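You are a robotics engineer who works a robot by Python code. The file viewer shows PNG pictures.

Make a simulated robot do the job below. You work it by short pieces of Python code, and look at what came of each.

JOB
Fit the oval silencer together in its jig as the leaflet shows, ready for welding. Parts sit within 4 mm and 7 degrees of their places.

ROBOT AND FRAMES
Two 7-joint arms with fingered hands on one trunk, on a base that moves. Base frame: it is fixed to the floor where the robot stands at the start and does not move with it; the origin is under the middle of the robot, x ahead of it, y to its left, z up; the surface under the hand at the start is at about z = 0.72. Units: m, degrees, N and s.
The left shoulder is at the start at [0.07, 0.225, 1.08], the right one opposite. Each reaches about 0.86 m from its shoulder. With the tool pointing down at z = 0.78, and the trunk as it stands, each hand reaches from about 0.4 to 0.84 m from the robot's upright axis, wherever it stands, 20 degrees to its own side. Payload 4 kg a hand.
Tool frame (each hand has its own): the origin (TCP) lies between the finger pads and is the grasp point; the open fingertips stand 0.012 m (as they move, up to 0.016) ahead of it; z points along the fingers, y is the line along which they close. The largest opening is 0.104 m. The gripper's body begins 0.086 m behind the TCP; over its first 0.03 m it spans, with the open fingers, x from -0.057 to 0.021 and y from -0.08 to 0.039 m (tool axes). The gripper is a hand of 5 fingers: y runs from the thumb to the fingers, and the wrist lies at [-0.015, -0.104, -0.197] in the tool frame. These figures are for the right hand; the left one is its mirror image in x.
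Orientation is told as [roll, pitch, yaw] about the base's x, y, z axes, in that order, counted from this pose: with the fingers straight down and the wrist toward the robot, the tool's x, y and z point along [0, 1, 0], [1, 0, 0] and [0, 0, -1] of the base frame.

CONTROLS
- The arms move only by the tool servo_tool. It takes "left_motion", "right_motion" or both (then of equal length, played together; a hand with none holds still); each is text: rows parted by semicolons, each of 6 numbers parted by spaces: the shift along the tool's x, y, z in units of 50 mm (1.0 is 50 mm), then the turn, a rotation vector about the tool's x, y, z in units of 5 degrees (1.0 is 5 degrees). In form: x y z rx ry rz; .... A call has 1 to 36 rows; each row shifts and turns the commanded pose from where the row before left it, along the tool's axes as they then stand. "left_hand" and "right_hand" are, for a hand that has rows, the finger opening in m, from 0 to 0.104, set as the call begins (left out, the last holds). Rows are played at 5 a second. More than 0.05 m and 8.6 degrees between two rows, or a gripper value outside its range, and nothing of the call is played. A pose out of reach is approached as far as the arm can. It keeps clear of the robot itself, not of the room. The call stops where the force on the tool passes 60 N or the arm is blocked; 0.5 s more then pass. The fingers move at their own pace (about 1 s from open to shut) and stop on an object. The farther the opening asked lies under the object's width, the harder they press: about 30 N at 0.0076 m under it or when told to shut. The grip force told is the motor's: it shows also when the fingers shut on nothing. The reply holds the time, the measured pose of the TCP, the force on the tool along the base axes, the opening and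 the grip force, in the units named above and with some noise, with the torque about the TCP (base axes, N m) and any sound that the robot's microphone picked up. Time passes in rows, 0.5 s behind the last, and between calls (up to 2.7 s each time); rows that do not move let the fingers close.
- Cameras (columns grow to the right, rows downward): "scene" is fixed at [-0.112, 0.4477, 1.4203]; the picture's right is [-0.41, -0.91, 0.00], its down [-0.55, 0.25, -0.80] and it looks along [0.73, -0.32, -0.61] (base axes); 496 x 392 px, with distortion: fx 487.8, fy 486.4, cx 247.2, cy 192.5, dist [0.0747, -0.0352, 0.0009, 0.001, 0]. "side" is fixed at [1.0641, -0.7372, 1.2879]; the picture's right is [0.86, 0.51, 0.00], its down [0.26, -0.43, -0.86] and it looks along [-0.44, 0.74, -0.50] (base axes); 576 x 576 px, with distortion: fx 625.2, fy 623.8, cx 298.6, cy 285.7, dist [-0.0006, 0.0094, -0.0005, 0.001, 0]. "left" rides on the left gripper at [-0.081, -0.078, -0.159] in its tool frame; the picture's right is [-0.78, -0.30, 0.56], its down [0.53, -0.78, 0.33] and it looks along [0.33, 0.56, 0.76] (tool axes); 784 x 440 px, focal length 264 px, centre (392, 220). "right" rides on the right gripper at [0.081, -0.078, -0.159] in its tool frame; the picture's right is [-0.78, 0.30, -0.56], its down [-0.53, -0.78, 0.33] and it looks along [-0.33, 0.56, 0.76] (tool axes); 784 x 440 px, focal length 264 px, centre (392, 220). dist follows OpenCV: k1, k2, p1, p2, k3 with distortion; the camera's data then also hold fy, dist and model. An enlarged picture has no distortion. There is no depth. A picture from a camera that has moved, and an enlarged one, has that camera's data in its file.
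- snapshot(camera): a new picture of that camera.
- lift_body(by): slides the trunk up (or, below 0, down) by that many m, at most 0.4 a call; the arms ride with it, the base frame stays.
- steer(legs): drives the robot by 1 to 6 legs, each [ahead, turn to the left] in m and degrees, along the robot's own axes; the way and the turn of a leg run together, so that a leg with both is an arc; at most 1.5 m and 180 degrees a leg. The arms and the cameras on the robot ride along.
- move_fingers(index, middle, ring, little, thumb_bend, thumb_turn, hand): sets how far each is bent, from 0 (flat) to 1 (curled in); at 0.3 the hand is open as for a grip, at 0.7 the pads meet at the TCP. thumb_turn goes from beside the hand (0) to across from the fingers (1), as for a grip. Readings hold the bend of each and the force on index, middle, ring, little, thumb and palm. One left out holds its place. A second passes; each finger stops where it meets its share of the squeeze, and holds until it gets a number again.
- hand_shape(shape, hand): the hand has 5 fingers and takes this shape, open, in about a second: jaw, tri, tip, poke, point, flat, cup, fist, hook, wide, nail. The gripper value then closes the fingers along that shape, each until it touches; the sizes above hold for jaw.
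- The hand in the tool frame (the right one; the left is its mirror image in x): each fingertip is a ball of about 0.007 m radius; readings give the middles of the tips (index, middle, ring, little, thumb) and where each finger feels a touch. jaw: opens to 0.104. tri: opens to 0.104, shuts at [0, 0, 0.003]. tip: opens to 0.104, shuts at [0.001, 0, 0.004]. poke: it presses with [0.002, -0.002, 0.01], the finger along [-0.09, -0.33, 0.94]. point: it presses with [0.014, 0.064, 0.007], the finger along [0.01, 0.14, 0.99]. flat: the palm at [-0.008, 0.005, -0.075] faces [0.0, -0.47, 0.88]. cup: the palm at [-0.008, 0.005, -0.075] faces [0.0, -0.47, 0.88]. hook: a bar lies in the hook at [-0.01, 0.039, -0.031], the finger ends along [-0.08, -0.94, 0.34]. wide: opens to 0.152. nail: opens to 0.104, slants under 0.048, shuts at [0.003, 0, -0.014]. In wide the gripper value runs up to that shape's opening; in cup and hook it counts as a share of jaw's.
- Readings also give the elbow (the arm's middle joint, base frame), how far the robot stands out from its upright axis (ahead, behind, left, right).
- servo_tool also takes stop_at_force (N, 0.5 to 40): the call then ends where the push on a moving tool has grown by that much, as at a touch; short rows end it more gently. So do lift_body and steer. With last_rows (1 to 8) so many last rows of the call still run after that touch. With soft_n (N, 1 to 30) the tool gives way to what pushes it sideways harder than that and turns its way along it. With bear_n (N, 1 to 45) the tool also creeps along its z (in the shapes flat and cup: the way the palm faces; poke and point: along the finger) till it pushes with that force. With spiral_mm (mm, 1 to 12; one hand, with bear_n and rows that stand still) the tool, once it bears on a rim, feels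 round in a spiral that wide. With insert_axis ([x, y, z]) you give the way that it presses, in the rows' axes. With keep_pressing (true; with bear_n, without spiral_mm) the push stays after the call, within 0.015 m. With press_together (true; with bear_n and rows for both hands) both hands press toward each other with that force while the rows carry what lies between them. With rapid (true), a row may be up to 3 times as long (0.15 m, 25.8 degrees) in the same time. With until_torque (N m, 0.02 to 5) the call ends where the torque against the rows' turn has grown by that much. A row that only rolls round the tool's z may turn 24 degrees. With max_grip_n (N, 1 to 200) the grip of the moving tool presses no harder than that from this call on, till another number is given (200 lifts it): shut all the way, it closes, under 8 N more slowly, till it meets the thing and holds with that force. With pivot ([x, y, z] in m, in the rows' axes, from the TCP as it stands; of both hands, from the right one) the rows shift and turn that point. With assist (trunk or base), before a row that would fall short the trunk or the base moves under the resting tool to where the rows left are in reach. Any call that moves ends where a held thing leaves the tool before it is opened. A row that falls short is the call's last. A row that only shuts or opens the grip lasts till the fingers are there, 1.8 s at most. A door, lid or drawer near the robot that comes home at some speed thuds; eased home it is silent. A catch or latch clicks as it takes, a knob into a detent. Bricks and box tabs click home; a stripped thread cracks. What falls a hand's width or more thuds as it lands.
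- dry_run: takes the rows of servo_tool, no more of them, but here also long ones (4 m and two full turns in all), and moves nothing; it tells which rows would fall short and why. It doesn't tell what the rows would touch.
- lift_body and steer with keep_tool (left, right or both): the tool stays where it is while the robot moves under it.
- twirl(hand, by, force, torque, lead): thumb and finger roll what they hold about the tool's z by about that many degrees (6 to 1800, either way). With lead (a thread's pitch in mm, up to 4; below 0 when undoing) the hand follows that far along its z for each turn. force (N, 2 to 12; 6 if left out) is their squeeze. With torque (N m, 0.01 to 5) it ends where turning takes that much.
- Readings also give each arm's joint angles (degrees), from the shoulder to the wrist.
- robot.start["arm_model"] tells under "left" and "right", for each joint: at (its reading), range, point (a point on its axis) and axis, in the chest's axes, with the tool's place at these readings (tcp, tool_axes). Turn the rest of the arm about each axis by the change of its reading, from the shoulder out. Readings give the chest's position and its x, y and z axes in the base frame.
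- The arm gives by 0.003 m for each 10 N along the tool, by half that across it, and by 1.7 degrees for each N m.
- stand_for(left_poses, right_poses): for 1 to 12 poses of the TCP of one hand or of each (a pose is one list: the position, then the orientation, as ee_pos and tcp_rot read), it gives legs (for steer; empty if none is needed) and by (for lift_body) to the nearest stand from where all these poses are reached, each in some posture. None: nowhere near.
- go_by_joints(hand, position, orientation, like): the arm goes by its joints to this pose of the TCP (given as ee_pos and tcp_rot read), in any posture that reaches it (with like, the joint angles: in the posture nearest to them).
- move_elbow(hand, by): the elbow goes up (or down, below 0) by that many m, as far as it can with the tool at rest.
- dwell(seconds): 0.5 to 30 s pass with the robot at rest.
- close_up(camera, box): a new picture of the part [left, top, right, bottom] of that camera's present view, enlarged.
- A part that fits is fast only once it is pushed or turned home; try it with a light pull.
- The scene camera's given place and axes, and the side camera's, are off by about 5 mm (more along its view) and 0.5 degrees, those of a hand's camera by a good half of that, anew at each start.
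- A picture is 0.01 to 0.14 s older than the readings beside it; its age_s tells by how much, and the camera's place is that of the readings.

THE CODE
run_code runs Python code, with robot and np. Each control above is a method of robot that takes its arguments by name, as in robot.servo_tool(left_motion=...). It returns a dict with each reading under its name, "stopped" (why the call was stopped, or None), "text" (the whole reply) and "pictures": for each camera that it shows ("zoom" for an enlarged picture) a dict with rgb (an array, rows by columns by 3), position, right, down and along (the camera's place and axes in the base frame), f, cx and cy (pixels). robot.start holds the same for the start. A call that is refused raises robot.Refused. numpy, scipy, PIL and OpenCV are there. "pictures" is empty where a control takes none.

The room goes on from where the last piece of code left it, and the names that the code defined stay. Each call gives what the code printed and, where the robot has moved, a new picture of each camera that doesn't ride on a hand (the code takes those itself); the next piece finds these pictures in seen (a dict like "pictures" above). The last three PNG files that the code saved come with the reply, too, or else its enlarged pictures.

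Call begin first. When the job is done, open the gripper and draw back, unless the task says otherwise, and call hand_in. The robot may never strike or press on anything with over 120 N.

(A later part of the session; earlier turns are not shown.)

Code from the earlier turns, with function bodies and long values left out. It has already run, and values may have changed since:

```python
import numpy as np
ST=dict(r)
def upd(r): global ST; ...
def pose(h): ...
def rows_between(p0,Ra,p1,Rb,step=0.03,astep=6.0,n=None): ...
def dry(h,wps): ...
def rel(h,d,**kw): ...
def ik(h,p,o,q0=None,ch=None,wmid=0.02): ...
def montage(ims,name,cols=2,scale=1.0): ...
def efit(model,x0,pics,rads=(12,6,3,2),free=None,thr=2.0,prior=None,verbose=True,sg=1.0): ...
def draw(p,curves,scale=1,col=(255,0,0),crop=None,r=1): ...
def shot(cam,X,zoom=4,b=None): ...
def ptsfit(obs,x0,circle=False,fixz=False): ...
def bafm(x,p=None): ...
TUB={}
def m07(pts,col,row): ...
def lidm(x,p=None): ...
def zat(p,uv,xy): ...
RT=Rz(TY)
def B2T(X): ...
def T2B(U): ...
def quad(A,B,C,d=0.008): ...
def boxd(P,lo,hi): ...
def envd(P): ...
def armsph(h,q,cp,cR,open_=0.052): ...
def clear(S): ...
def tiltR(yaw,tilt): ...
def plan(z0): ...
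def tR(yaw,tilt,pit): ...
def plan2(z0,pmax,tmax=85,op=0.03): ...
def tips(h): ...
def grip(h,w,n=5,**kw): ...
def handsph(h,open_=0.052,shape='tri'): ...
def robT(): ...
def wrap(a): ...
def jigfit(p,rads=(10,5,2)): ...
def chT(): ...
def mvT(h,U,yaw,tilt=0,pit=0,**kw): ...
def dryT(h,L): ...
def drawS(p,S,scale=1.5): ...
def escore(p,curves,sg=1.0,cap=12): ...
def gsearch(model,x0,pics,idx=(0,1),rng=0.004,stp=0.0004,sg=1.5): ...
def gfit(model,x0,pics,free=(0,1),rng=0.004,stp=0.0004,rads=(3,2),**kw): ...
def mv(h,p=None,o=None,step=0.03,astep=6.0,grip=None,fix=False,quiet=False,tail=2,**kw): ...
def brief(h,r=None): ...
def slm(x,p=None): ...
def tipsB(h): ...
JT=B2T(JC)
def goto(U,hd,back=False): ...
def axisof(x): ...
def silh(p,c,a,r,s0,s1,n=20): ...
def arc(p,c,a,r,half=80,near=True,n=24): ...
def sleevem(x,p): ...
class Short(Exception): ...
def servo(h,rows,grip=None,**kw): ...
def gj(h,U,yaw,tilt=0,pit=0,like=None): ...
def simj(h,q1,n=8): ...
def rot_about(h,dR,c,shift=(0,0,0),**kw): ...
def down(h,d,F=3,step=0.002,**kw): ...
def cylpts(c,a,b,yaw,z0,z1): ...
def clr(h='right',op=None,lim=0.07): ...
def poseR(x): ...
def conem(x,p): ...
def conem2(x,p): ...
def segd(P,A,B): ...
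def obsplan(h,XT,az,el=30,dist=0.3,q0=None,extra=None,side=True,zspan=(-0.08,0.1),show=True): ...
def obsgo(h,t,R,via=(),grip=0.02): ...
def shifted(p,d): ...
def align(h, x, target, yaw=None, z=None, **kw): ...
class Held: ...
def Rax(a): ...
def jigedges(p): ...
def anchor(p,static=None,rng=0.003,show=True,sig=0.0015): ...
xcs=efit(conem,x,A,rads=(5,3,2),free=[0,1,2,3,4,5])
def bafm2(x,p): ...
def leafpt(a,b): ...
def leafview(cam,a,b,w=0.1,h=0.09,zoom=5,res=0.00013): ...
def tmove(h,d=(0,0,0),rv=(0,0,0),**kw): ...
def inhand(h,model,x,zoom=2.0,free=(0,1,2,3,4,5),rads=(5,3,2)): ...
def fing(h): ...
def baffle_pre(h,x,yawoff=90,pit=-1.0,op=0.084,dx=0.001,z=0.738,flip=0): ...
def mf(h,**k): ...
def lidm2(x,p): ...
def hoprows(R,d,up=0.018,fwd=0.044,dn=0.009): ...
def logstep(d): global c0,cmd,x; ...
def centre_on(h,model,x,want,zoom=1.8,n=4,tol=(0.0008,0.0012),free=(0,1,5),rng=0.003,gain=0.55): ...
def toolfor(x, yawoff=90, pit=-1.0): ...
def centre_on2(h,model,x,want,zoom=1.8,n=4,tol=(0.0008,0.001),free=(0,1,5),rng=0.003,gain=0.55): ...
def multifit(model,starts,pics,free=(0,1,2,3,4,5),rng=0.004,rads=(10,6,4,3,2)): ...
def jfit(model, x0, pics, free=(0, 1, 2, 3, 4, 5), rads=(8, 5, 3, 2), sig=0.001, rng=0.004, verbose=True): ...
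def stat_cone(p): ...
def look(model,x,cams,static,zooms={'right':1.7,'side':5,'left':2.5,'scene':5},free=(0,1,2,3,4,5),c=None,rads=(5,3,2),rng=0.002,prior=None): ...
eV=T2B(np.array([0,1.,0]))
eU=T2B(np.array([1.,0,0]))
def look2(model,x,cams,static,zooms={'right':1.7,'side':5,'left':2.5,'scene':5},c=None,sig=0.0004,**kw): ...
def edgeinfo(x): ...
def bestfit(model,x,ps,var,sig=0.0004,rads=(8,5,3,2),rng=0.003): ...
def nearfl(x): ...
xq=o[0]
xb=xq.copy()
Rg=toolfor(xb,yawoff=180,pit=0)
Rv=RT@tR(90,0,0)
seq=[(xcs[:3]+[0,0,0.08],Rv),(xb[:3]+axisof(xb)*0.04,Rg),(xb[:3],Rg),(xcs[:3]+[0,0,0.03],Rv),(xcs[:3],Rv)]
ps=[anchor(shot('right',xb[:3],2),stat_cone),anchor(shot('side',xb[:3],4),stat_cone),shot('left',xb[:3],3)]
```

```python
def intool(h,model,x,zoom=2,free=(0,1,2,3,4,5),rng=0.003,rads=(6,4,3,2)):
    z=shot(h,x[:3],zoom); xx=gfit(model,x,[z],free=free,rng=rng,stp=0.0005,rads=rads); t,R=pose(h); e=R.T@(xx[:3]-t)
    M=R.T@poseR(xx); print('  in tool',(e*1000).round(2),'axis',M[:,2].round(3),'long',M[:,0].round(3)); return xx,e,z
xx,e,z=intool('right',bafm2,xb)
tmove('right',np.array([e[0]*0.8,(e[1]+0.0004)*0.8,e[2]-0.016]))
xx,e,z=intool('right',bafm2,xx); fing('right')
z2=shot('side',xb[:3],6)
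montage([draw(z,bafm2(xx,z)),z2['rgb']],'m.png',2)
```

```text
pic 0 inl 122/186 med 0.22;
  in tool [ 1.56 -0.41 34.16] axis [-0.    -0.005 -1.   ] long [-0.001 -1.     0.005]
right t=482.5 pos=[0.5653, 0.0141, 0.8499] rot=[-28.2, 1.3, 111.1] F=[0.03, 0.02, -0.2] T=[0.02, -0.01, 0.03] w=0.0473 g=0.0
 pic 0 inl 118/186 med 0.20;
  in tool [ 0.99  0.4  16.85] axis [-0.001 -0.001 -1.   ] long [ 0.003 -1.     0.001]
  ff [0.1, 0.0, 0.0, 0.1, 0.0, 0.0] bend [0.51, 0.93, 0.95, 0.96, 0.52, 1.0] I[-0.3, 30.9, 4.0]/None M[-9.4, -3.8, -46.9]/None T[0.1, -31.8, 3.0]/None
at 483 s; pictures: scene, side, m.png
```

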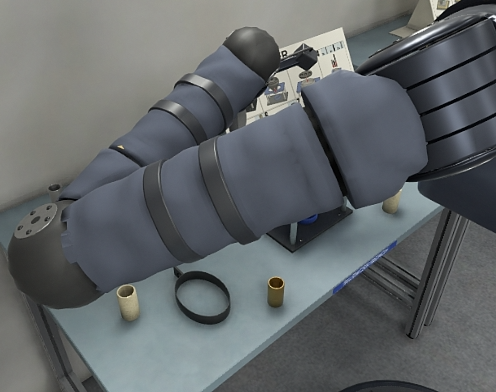

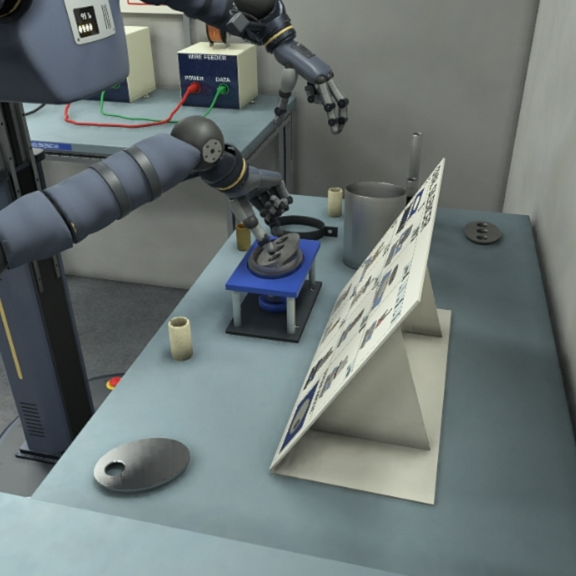

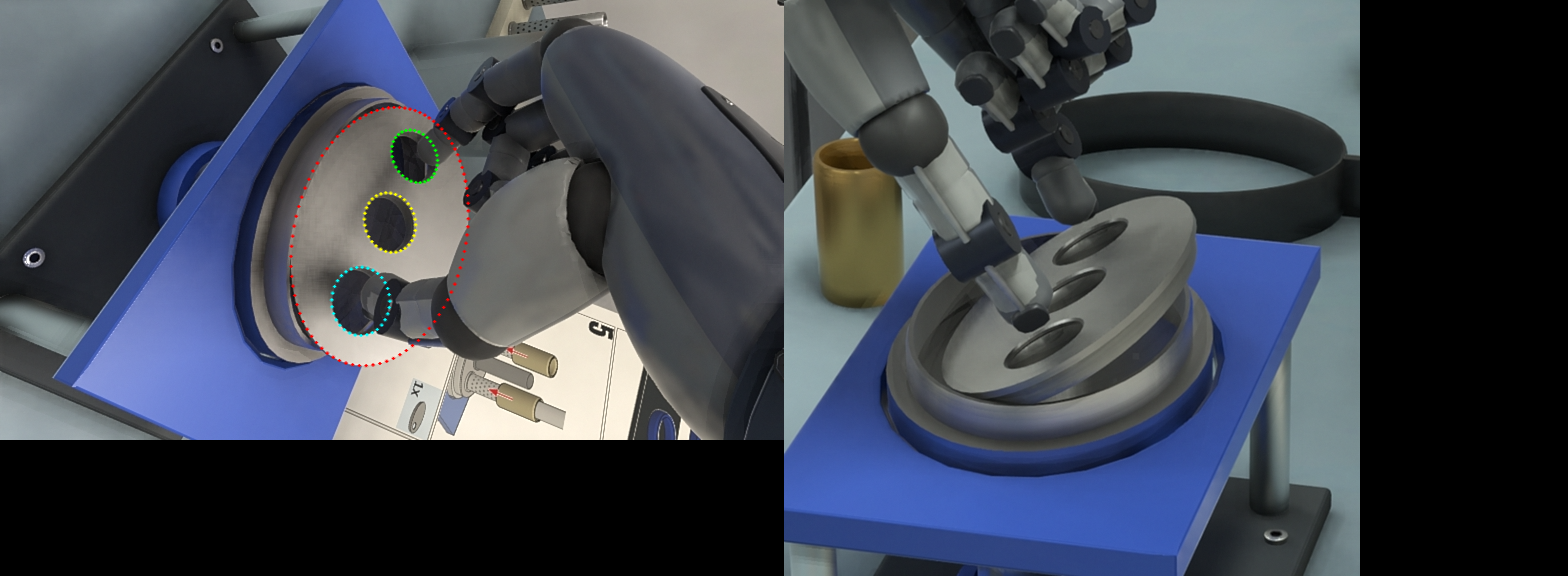

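```python
rows=[np.r_[0.0007/0.05,0.0006/0.05,0.003/0.05,0,0,0]]+[np.r_[0,0,0.0026/0.05,0,0,0]]*6
r=servo('right',rows+[np.zeros(6)],stop_at_force=2.5); brief('right',r); fing('right')
xx,e,z=intool('right',bafm2,xx)
z2=shot('side',xb[:3],6)
montage([draw(z,bafm2(xx,z)),z2['rgb']],'m.png',2)
```

```text
right t=484.4 pos=[0.5744, 0.0162, 0.8331] rot=[-28.2, 1.3, 111.1] F=[-0.3, -0.6, -0.7] T=[0.01, -0.01, -0.01] w=0.0473 g=0.0
  ff [0.0, 0.0, 0.0, 0.0, 0.1, 0.0] bend [0.51, 0.93, 0.95, 0.96, 0.52, 1.0] I[-0.3, 30.9, 4.0]/None M[-9.4, -3.8, -46.9]/None T[0.1, -31.8, 3.0]/None
 pic 0 inl 114/186 med 0.22;
  in tool [ 1.22  1.43 -1.36] axis [-0.006  0.001 -1.   ] long [ 0.006 -1.    -0.001]
at 484 s; pictures: scene, side, m.png
```

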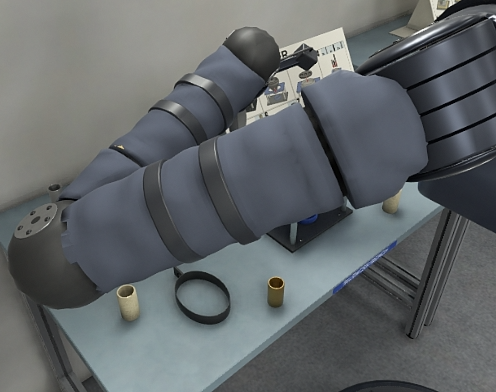

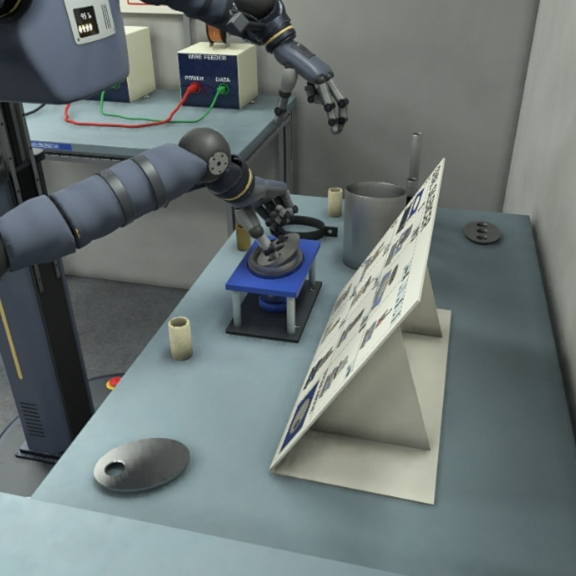

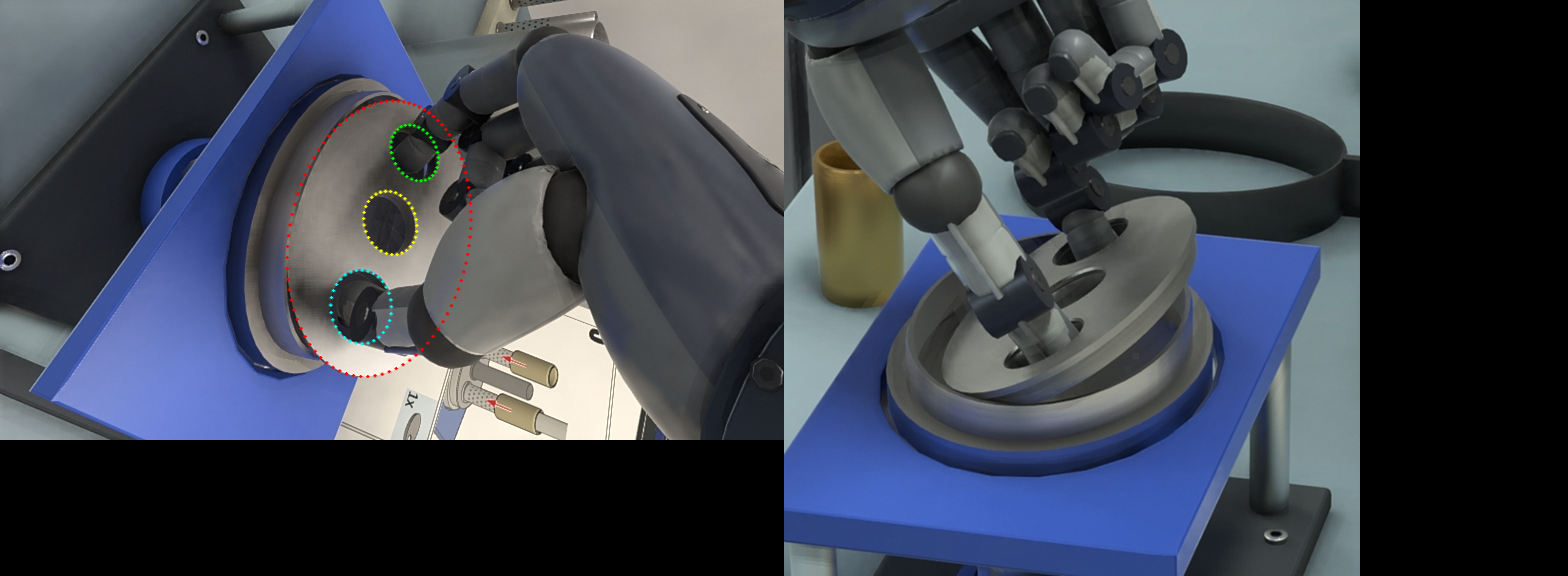

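```python
tmove('right',np.array([0.0007,0.001,0.0005]),quiet=True)
r=grip('right',0.0,n=6,max_grip_n=10); brief('right',r); fing('right')
r=rel('right',[0,0,0.02],step=0.004,stop_at_force=8); fing('right')
xx[2]+=0.02
xx,e,z=intool('right',bafm2,xx)
z2=shot('side',xb[:3],6)
montage([draw(z,bafm2(xx,z)),z2['rgb']],'m.png',2)
```

```text
right t=487.2 pos=[0.5727, 0.0173, 0.8333] rot=[-28.2, 1.2, 111.1] F=[0.21, -0.53, 0.08] T=[0.0, 0.02, 0.02] w=0.0349 g=9.8
  ff [9.2, 0.0, 0.1, 0.0, 9.9, 0.0] bend [0.57, 1.0, 1.0, 1.0, 0.56, 1.0] I[-0.2, 24.4, 4.2]/[1.7, 19.0, 4.4] M[-8.7, -2.9, -58.2]/None T[0.1, -27.6, 3.3]/[-0.3, -21.9, 3.7]
right t=488.8 pos=[0.5734, 0.0185, 0.8535] rot=[-28.2, 1.3, 111.2] F=[-0.27, 0.24, -1.34] T=[0.0, 0.01, -0.04] w=0.0349 g=9.9
  ff [9.7, 0.0, 0.0, 0.0, 9.6, 0.0] bend [0.57, 1.0, 1.0, 1.0, 0.56, 1.0] I[1.9, 24.4, 4.5]/[0.8, 19.9, 4.2] M[-9.7, -3.3, -59.5]/None T[0.1, -27.6, 3.3]/[0.1, -21.8, 3.1]
 pic 0 inl 102/186 med 0.20;
  in tool [ 1.77 -0.05 -0.19] axis [ 0.024  0.012 -1.   ] long [ 0.006 -1.    -0.012]
at 489 s; pictures: scene, side, m.png
```

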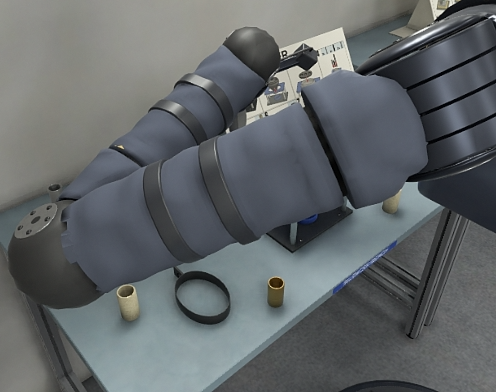

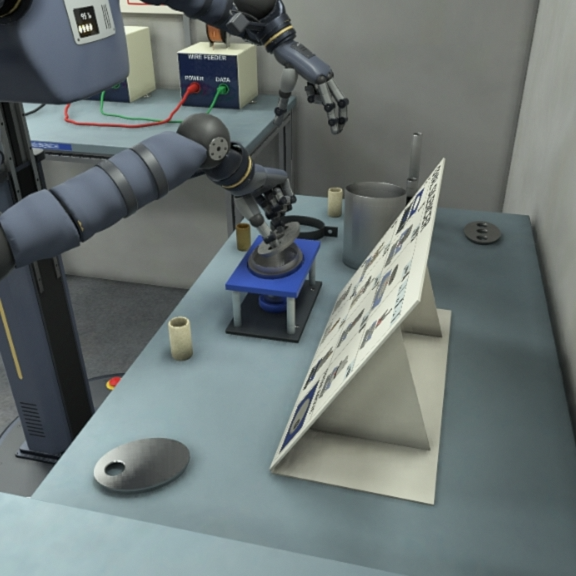

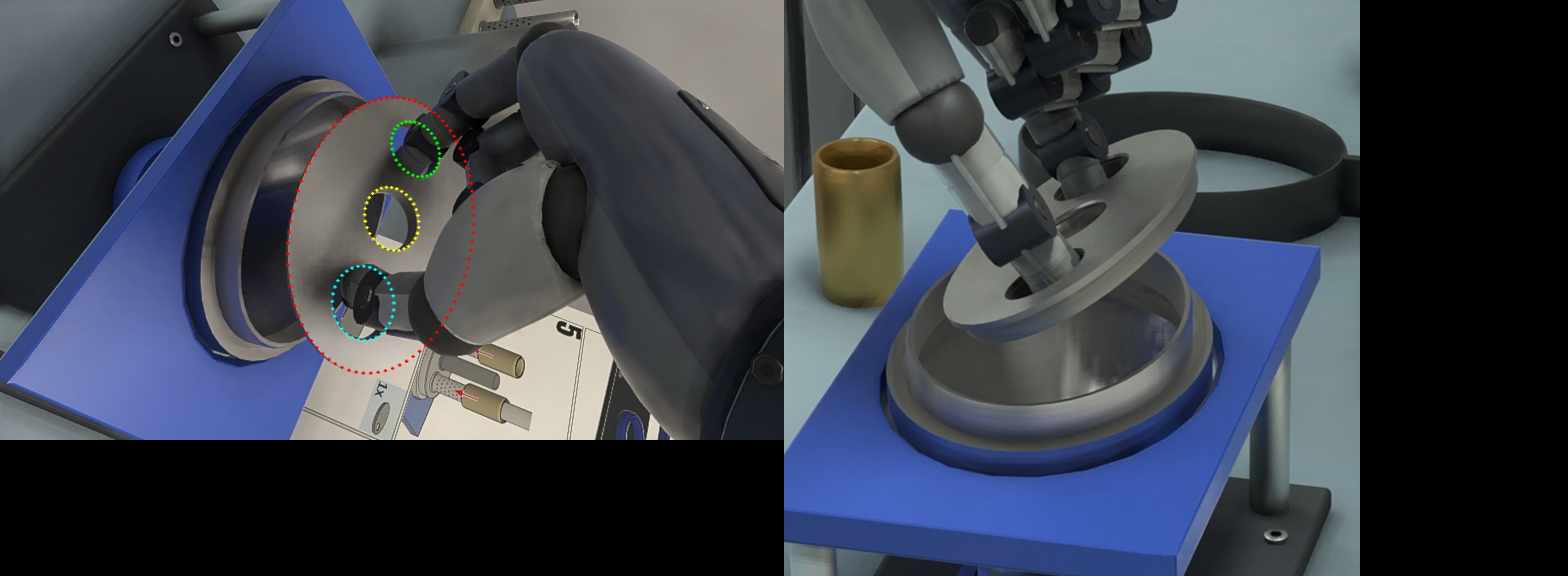

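```python
H=Held('right',xx)
align('right',xx,np.r_[xcs[:2],0.850],yaw=xcs[5]-180,astep=3,step=0.005); fing('right')
x=H.now(); align('right',x,np.r_[xcs[:2],0.839],yaw=xcs[5]-180,step=0.004,fix=True); clr('right')
x=H.now(); edgeinfo(x)
xq,ps,o=look2(bafm2,x,['right','side'],stat_cone); print(o[1]); edgeinfo(xq)
for p in ps: edgeinfo(efit(bafm2,xq,[p],free=(0,1,3,4,5),rads=(5,3,2)))
montage([draw(ps[0],o[3][0]+conem(xcs,ps[0])),draw(ps[1],o[3][1]+conem(xcs,ps[1]))],'m.png',2)
```

```text
right t=491.5 pos=[0.5702, 0.0145, 0.8487] rot=[1.1, -0.6, 106.4] F=[-0.07, -0.18, -0.99] T=[-0.04, 0.01, -0.01] w=0.0349 g=9.5
  ff [9.6, 0.0, 0.1, 0.0, 9.8, 0.0] bend [0.57, 1.0, 1.0, 1.0, 0.56, 1.0] I[1.9, 24.4, 4.5]/[1.3, 19.0, 4.2] M[-9.7, -3.3, -59.5]/None T[0.1, -27.6, 3.3]/[0.2, -22.2, 2.8]
right t=494.0 pos=[0.5717, 0.0152, 0.8389] rot=[1.1, -0.6, 106.4] F=[0.69, 0.07, -1.32] T=[0.01, -0.03, 0.01] w=0.0349 g=10.0
  T [ 0.5495 -0.1584  0.8389] elbow [ 0.34 -0.48  0.98] q [28, 30, -43, 104, 67, -76, -43] {'jig': (0.016, 4), 'cone': (0.017, 1)}
centre [ 0.3  0.1 12.7] axis [-0.005  0.002  1.   ] yaw -0.0 near flange [-36.7   1.1  10.6] near spigot [-34.2   1.    4.6] far spigot [34.8 -0.9  4.9]
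 pic 0 inl 72/186 med 0.74; pic 1 inl 111/186 med 0.17;
[-0.0011  0.0001  0.0001]
centre [ 3.1 -0.5 13.3] axis [ 0.043 -0.005  0.999] yaw 0.5 near flange [-34.    0.2  12.9] near spigot [-31.7   0.2   6.8] far spigot [37.2 -1.1  3.8]
 pic 0 inl 79/186 med 0.31;
centre [ 3.1 -0.5 13.3] axis [ 0.015 -0.01   1.   ] yaw 0.0 near flange [-33.9   0.5  11.9] near spigot [-31.5   0.5   5.8] far spigot [37.5 -1.4  4.8]
 pic 0 inl 114/186 med 0.17;
centre [ 2.   0.2 13.3] axis [ 0.043 -0.005  0.999] yaw 0.6 near flange [-35.1   0.8  12.9] near spigot [-32.9   0.8   6.8] far spigot [36.1 -0.3  3.8]
at 494 s; pictures: scene, side, m.png
```

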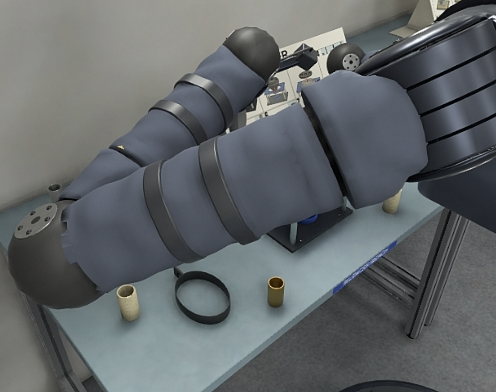

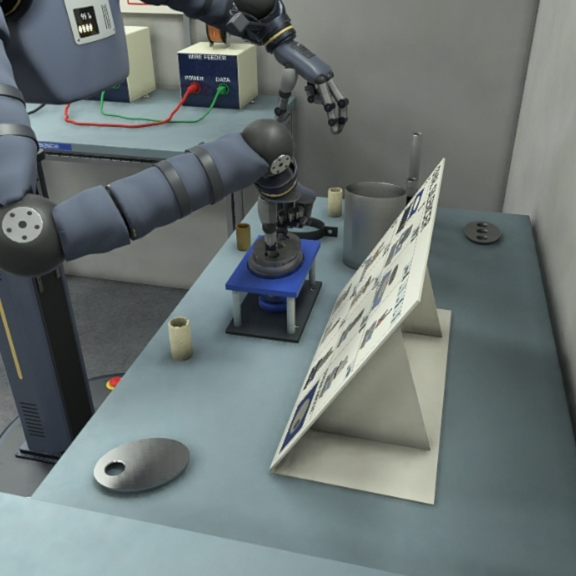

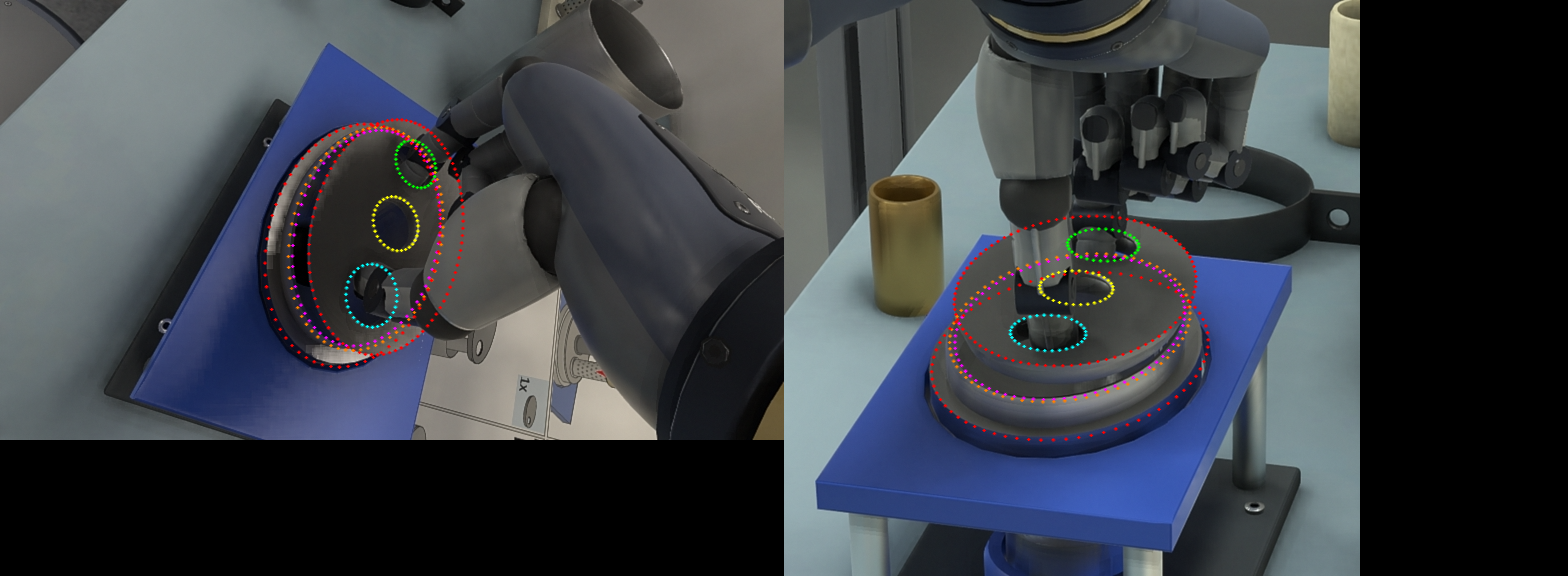

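```python
xq[:3]+=T2B(np.array([-0.001,0.0005,0])); xq[3:5]*=0.8; H=Held('right',xq)
align('right',xq,np.r_[xcs[:2],0.8365],yaw=xcs[5]-180,step=0.002,astep=1)
def sidefit(model,x,static,free=(0,1,3,4,5),zoom=5,c=None):
    p=anchor(shot('side',x[:3] if c is None else c,zoom),static,show=False); return gfit(model,x,[p],free=free,rng=0.003,stp=0.0005,rads=(5,3,2)),p
x=H.now(); edgeinfo(x); xs_,p=sidefit(bafm2,x,stat_cone); edgeinfo(xs_)
du=-(B2T(xs_[:3]-xcs[:3])[0])
t,R=pose('right')
rows=rows_between(t,R,t+eU*du*0.6+[0,0,-0.001],R)+rows_between(t,R,t+[0,0,-0.009],R,0.0012)
r=servo('right',rows,stop_at_force=4); brief('right',r); fing('right')
x=H.now(); edgeinfo(x); xq,ps,o=look2(bafm2,x,['right','side'],stat_cone); print(o[1]); edgeinfo(xq)
montage([ps[0]['rgb'],ps[1]['rgb']],'m.png',2)
```

```text
right t=495.2 pos=[0.5703, 0.0144, 0.8356] rot=[-0.6, 0.0, 106.2] F=[0.14, 0.04, -1.19] T=[0.02, 0.0, 0.0] w=0.0349 g=10.5
centre [ 0.5 -0.3 10. ] axis [0.005 0.007 1.   ] yaw 0.3 near flange [-36.5   0.5   8.2] near spigot [-34.1   0.4   2.2] far spigot [34.9 -1.1  1.8]
 pic 0 inl 122/186 med 0.17;
centre [-0.  -0.4 10. ] axis [0.009 0.005 1.   ] yaw 0.3 near flange [-37.1   0.4   8.3] near spigot [-34.6   0.3   2.3] far spigot [34.4 -1.2  1.7]
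right t=497.1 pos=[0.5695, 0.0143, 0.8311] rot=[-0.6, 0.1, 106.2] F=[-0.7, -0.8, 0.7] T=[-0.06, -0.01, 0.0] w=0.0346 g=10.1 STOPPED: stopped in row 7 (right hand): the force on the tool changed by as much as was asked; the commanded pose now lies on the row's line, as far along as the tool got | stopped in row 7 (right hand): the force on the tool changed by as much as was asked; the commanded pose now lies on the row's line, as far along as the tool got
  ff [10.3, 0.0, 0.0, 0.0, 10.6, 0.0] bend [0.57, 1.0, 1.0, 1.0, 0.56, 1.0] I[1.9, 24.4, 4.5]/[1.0, 20.4, 4.6] M[-9.7, -3.3, -59.5]/None T[0.1, -27.6, 3.3]/[0.8, -21.1, 2.8]
centre [-0.3 -0.2  5.5] axis [0.005 0.009 1.   ] yaw 0.3 near flange [-37.3   0.6   3.7] near spigot [-34.9   0.5  -2.3] far spigot [34.1 -1.  -2.7]
 pic 0 inl 66/186 med 0.60; pic 1 inl 110/186 med 0.14;
[ 0.0006  0.0001 -0.0008]
centre [-1.1 -2.2  8.3] axis [-0.049  0.045  0.998] yaw 0.7 near flange [-38.   -1.8   4.4] near spigot [-35.2  -2.1  -1.4] far spigot [33.7 -3.1  2. ]
at 497 s; pictures: scene, side, m.png
```

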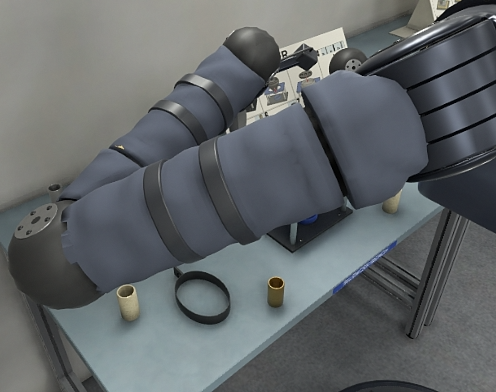

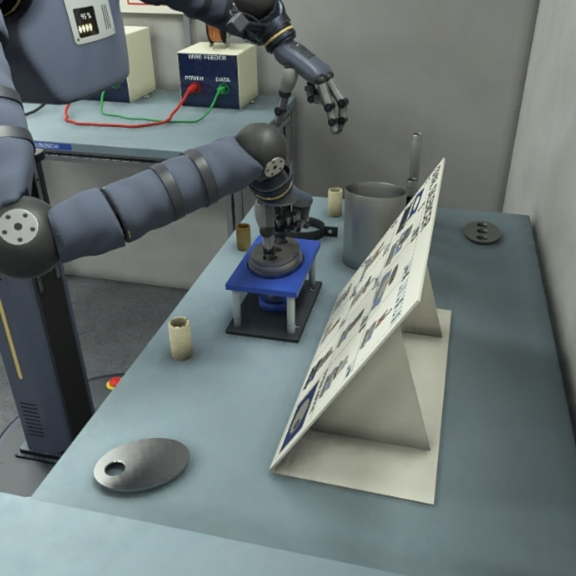

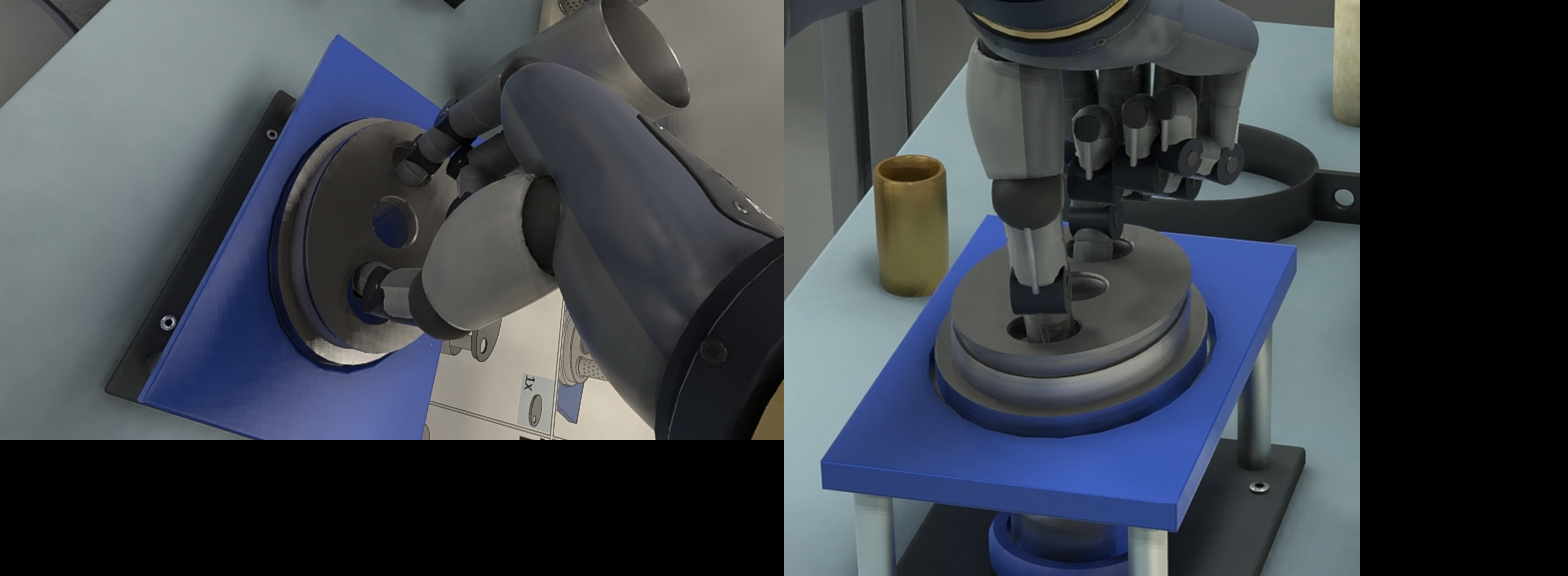

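```python
t,R=pose('right'); d=eV*0.0018
rows=rows_between(t,R,t+d,R,0.001)+[np.zeros(6)]*2
r=servo('right',rows); brief('right',r)
r=down('right',0.004,F=4,step=0.001); fing('right')
x=H.now(); edgeinfo(x); xq,ps,o=look2(bafm2,x,['right','side'],stat_cone); print(o[1]); edgeinfo(xq)
montage([ps[0]['rgb'],ps[1]['rgb']],'m.png',2)
```

```text
right t=498.0 pos=[0.5694, 0.0159, 0.8313] rot=[-0.6, 0.1, 106.2] F=[-0.89, -0.85, 0.31] T=[-0.06, -0.04, -0.03] w=0.0345 g=9.8
right t=499.1 pos=[0.5685, 0.0164, 0.8266] rot=[-0.6, 0.0, 106.2] F=[-0.6, -0.1, -1.0] T=[0.01, 0.04, 0.03] w=0.0350 g=9.5
  ff [10.2, 0.0, 0.0, 0.0, 10.4, 0.1] bend [0.57, 1.0, 1.0, 1.0, 0.56, 1.0] I[1.9, 24.4, 4.5]/[0.8, 19.9, 3.8] M[-9.7, -3.3, -59.5]/None T[0.1, -27.6, 3.3]/[0.7, -20.7, 2.7]
centre [-0.6  2.1  1. ] axis [0.005 0.007 1.   ] yaw 0.3 near flange [-37.7   2.9  -0.8] near spigot [-35.2   2.8  -6.8] far spigot [33.8  1.3 -7.2]
 pic 0 inl 93/186 med 0.42; pic 1 inl 123/186 med 0.15;
[-0.001  -0.0001 -0.0004]
centre [ 0.2 -0.   2.9] axis [-0.     0.005  1.   ] yaw 0.4 near flange [-36.8   0.7   0.9] near spigot [-34.3   0.6  -5.1] far spigot [34.7 -0.7 -5.1]
at 499 s; pictures: scene, side, m.png
```

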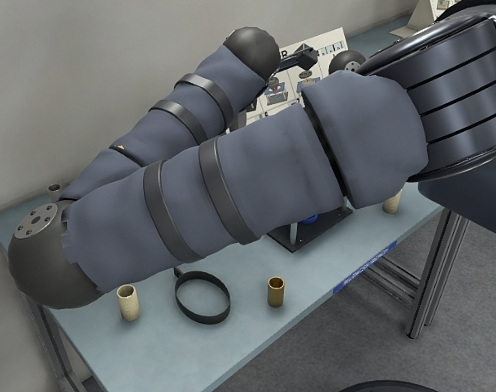

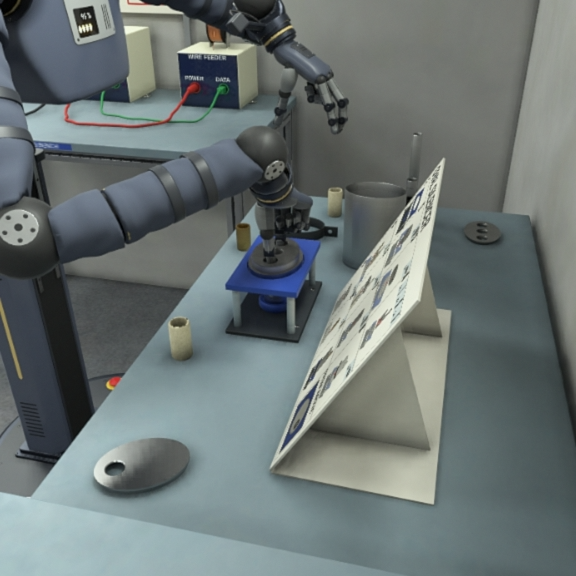

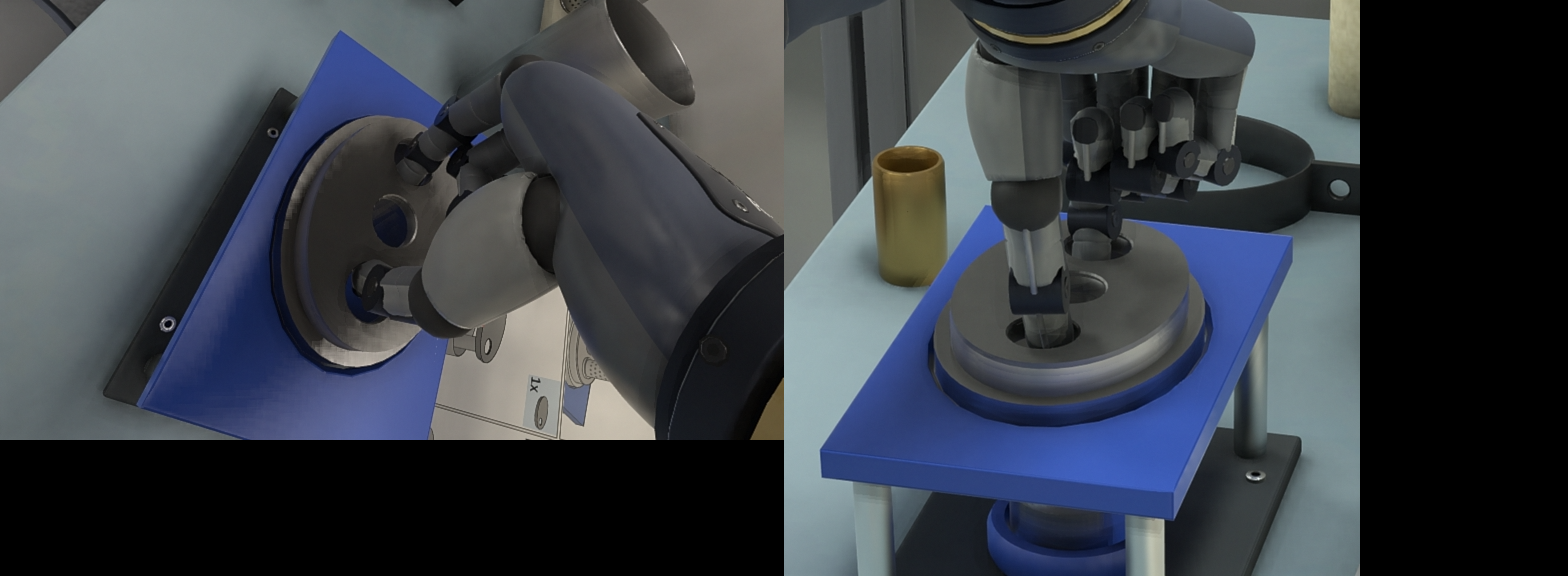

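```python
r=down('right',0.003,F=4,step=0.001)
r=grip('right',0.047); fing('right')
r=rel('right',[0,0,0.03],step=0.004,stop_at_force=3)
r=rel('right',[0,0,0.05])
x=np.r_[xcs[:2],0.8285,0,0,xcs[5]-180,xb[6:]]
xq,ps,o=look2(bafm2,x,['right','side'],stat_cone,zooms={'right':2.2,'side':6}); print(o[1]); edgeinfo(xq)
montage([ps[0]['rgb'],ps[1]['rgb']]+[draw(ps[0],o[3][0]),draw(ps[1],o[3][1])],'m.png',2)
```

```text
right t=500.5 pos=[0.5684, 0.0164, 0.8262] rot=[-0.6, 0.0, 106.2] F=[-0.1, -0.2, 0.7] T=[0.04, 0.01, 0.0] w=0.0350 g=10.6 STOPPED: stopped in row 3 (right hand): the force on the tool changed by as much as was asked; the commanded pose now lies on the row's line, as far along as the tool got | stopped in row 3 (right hand): the force on the tool changed by as much as was asked; the commanded pose now lies on the row's line, as far along as the tool got
  ff [0.0, 0.0, 0.0, 0.0, 0.0, 0.0] bend [0.52, 0.93, 0.95, 0.96, 0.52, 1.0] I[0.3, 30.0, 3.8]/None M[-9.1, -4.7, -47.6]/None T[-0.3, -30.3, 3.1]/None
right t=504.4 pos=[0.5698, 0.0156, 0.8564] rot=[-0.6, 0.0, 106.2] F=[-0.11, 0.11, -0.14] T=[0.0, 0.01, -0.01] w=0.0468 g=0.1
right t=505.3 pos=[0.5696, 0.0149, 0.9074] rot=[-0.7, 0.0, 106.2] F=[-0.37, -0.16, 0.7] T=[0.02, 0.0, 0.0] w=0.0468 g=0.1
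 pic 0 inl 123/186 med 0.36; pic 1 inl 114/186 med 0.12;
[-0.0014  0.      0.0028]
centre [ 0.5 -0.4 -0.3] axis [-0.001  0.004  1.   ] yaw 0.4 near flange [-36.5   0.3  -2.3] near spigot [-34.    0.3  -8.3] far spigot [35.  -1.1 -8.3]
at 505 s; pictures: scene, side, m.png
```

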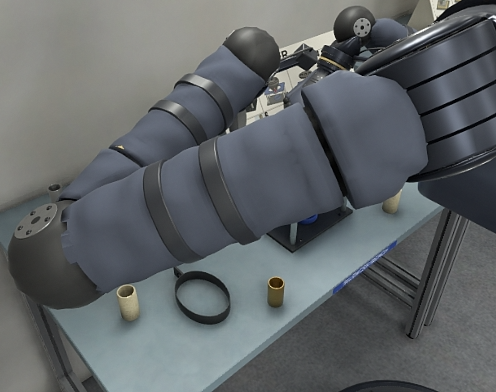

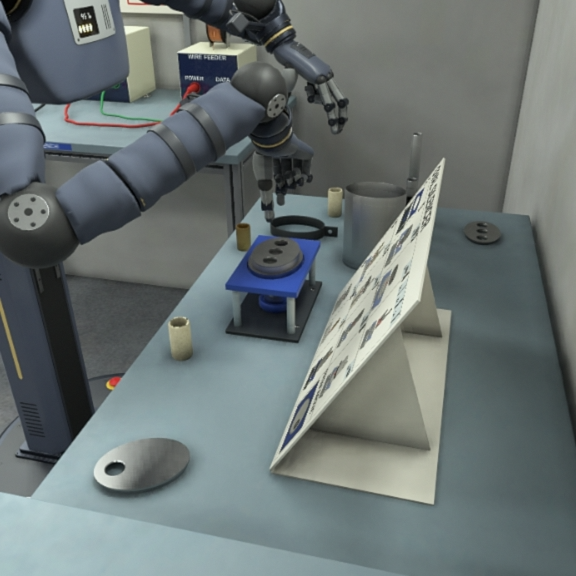

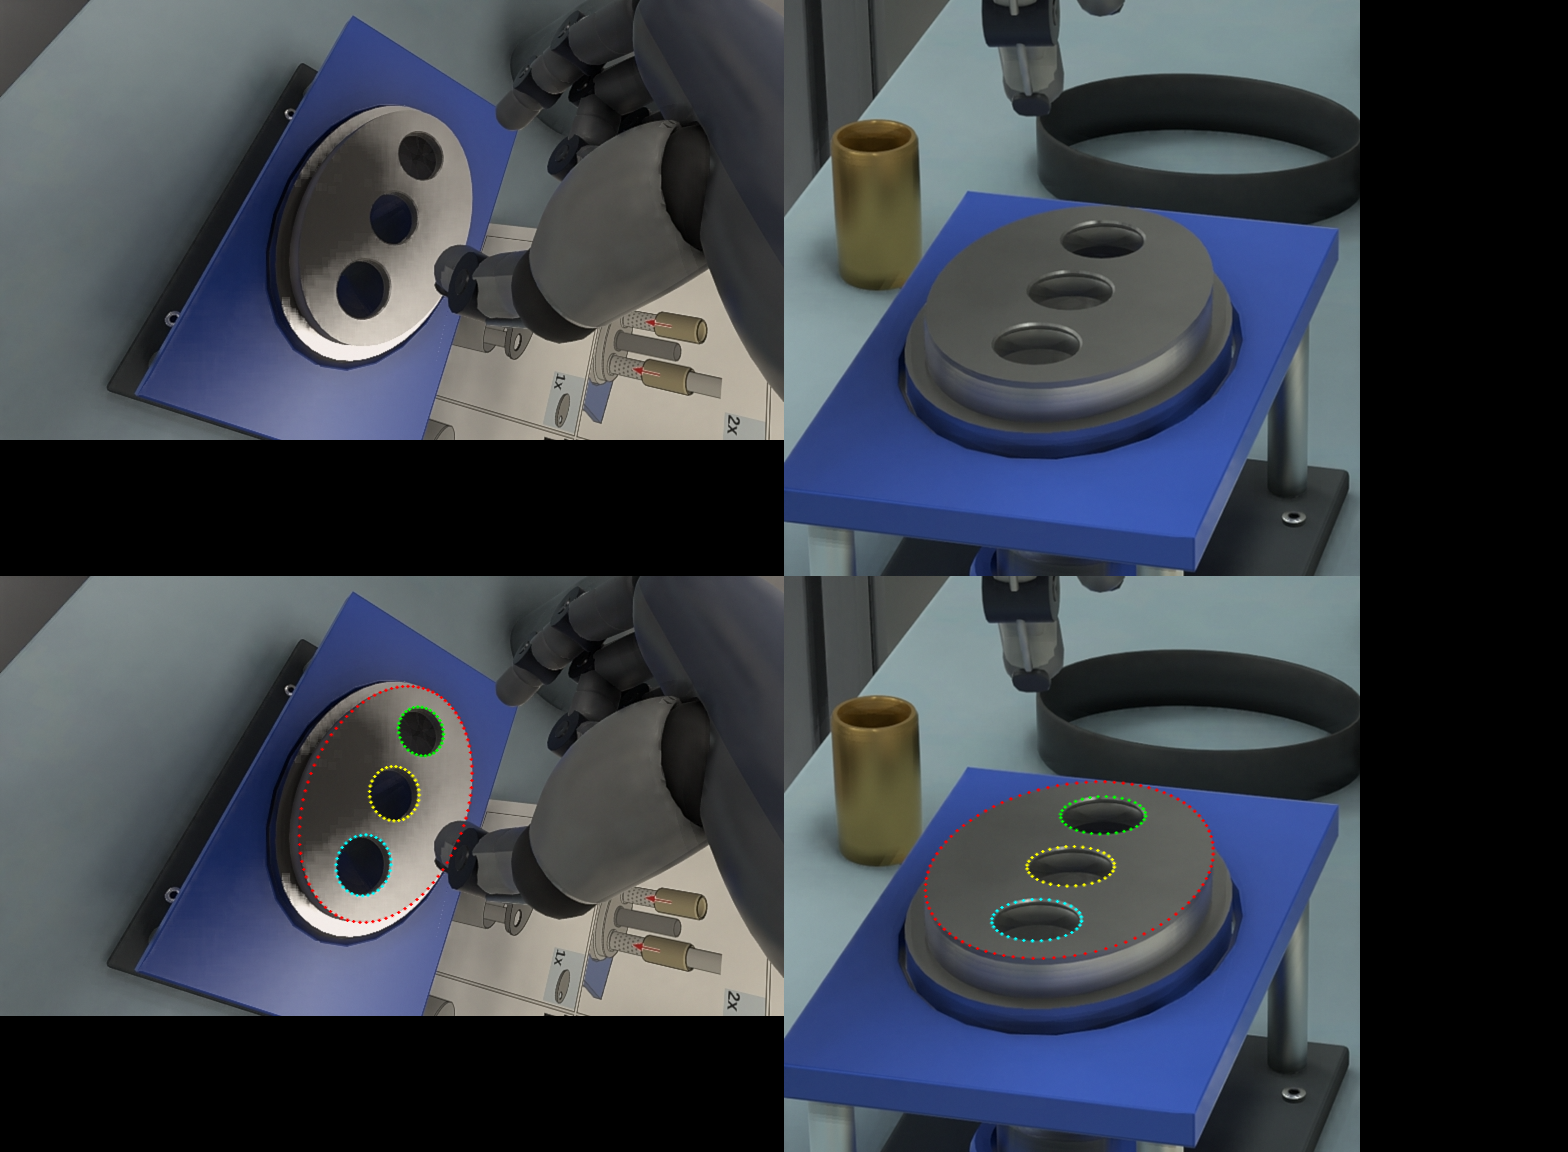

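```python
def stat_fl(p): return jigedges(p)+[conem(xcs,p)[2]]
p=anchor(shot('side',xcs[:3],5),stat_fl); xB1=gfit(bafm2,np.r_[xcs[:2],0.8287,0,0,xcs[5],xb[6:]],[p],free=(0,1,5),rng=0.002,stp=0.0005,rads=(4,3,2)); print(xB1, B2T(xB1[:3]-xcs[:3])*1000)
p2=anchor(shot('right',xcs[:3],2),stat_fl); xB1b=gfit(bafm2,xB1,[p2],free=(0,1,5),rng=0.002,stp=0.0005,rads=(4,3,2)); print(xB1b, B2T(xB1b[:3]-xcs[:3])*1000)
print(TUB)
```

```text
pic 0 inl 115/222 med 0.37;
   anchor side [ 3.31 -5.73  3.61]
 pic 0 inl 110/186 med 0.35;
[  0.5687   0.0146   0.8287   0.       0.     106.5091   0.053    0.037    0.032    0.0117] [-0.9784  0.3571  2.3187]
 pic 0 inl 108/172 med 0.31;
   anchor right [-0.98  2.32 -0.73]
 pic 0 inl 129/186 med 0.38;
[  0.57     0.0144   0.8287   0.       0.     106.5142   0.053    0.037    0.032    0.0117] [ 0.1683 -0.2046  2.3187]
{'L': array([0.6225, 0.4758, 0.9121, 0.0093]), 'M': array([0.6434, 0.4146, 0.8346, 0.0094]), 'B': array([0.663 , 0.3526, 0.8202, 0.0094]), 'Lc': array([0.6234, 0.4763, 0.7385, 0.0131]), 'Mc': array([0.6433, 0.4147, 0.7378, 0.0133]), 'Bc': array([0.6616, 0.3525, 0.7403, 0.0134])}
at 505 s; pictures: 1005_zoom.png, 1007_zoom.png
```

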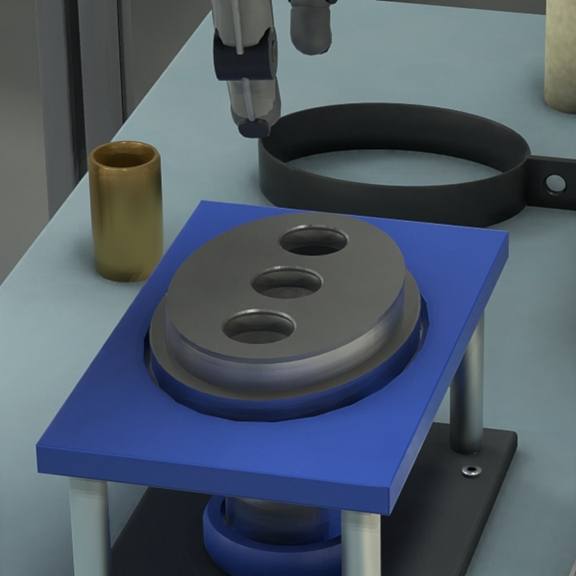

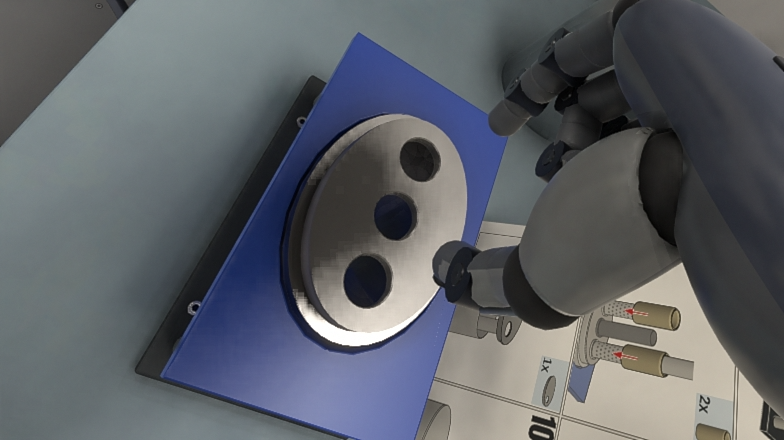

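```python
xB1[:2]=(xB1[:2]+xB1b[:2])/2
def stat_b1(p): return jigedges(p)+[conem(xcs,p)[2]]+bafm2(xB1,p)
eL=poseR(xB1)[:,0]; HOLE={'M':xB1[:3]+eL*0.032,'B':xB1[:3].copy(),'L':xB1[:3]-eL*0.032}; print({k:B2T(v) for k,v in HOLE.items()})
for az,el in [(33,28),(15,28),(5,25)]:
    q,t,R=obsplan('right',JT+[0,0,0.04],az,el,0.27,q0=[20,30,-40,120,30,-80,10])
dryT('left',[((0.60,0.14,0.98),-45),((0.738,0.135,0.95),-45),((0.738,0.135,0.805),-45)])
for yw in (0,-20,-45,-70):
    print(yw,ik('left',T2B(np.array([0.738,0.135,0.805])),RT@tR(yw,0,0))[:3])
```

```text
{'M': array([ 0.5477, -0.1264,  0.8287]), 'B': array([ 0.5471, -0.1584,  0.8287]), 'L': array([ 0.5465, -0.1904,  0.8287])}
obs [ -6.  40. -21. 130.  29. -25. -32.] cost 2.02 tcp [ 0.598 -0.219  0.961] [-45. -31.  73.] az 36 el 34 d 0.21 px [185. 207.] elbow [ 0.19 -0.53  0.97]
obs [ 25.  37. -72. 138.  -8. -74. -33.] cost 0.96 tcp [ 0.527 -0.16   0.917] [-60.  20.  86.] az 16 el 26 d 0.23 px [328. 229.] elbow [ 0.32 -0.51  0.99]
obs [ 32.  32. -83. 134. -18. -86. -19.] cost 0.92 tcp [ 0.529 -0.156  0.916] [-63.  19.  74.] az 5 el 23 d 0.23 px [325. 227.] elbow [ 0.35 -0.48  0.99]
every row is in reach
0 (array([ 42.4518,  39.0585, -58.6335,  84.9086,  29.406 , -56.3325,  46.2496]), np.float64(4.960135422577533e-07), np.float64(0.00032839327799396683))
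-20 (array([ 41.2226,  40.1555, -54.2401,  81.1576,  46.5732, -48.2685,  14.5208]), np.float64(1.8140562907162215e-07), np.float64(0.00015138354339889348))
-45 (array([ 42.4358,  37.6856, -49.156 ,  71.2623,  71.8069, -51.3699, -30.3905]), np.float64(2.5871442195203117e-07), np.float64(0.0002691939861388651))
-70 (array([ 51.3605,  34.0991, -56.2783,  55.8823,  93.1384, -61.5764, -66.866 ]), np.float64(5.2229981974882365e-06), np.float64(0.0013014111754362095))
at 505 s; pictures: scene, side
```

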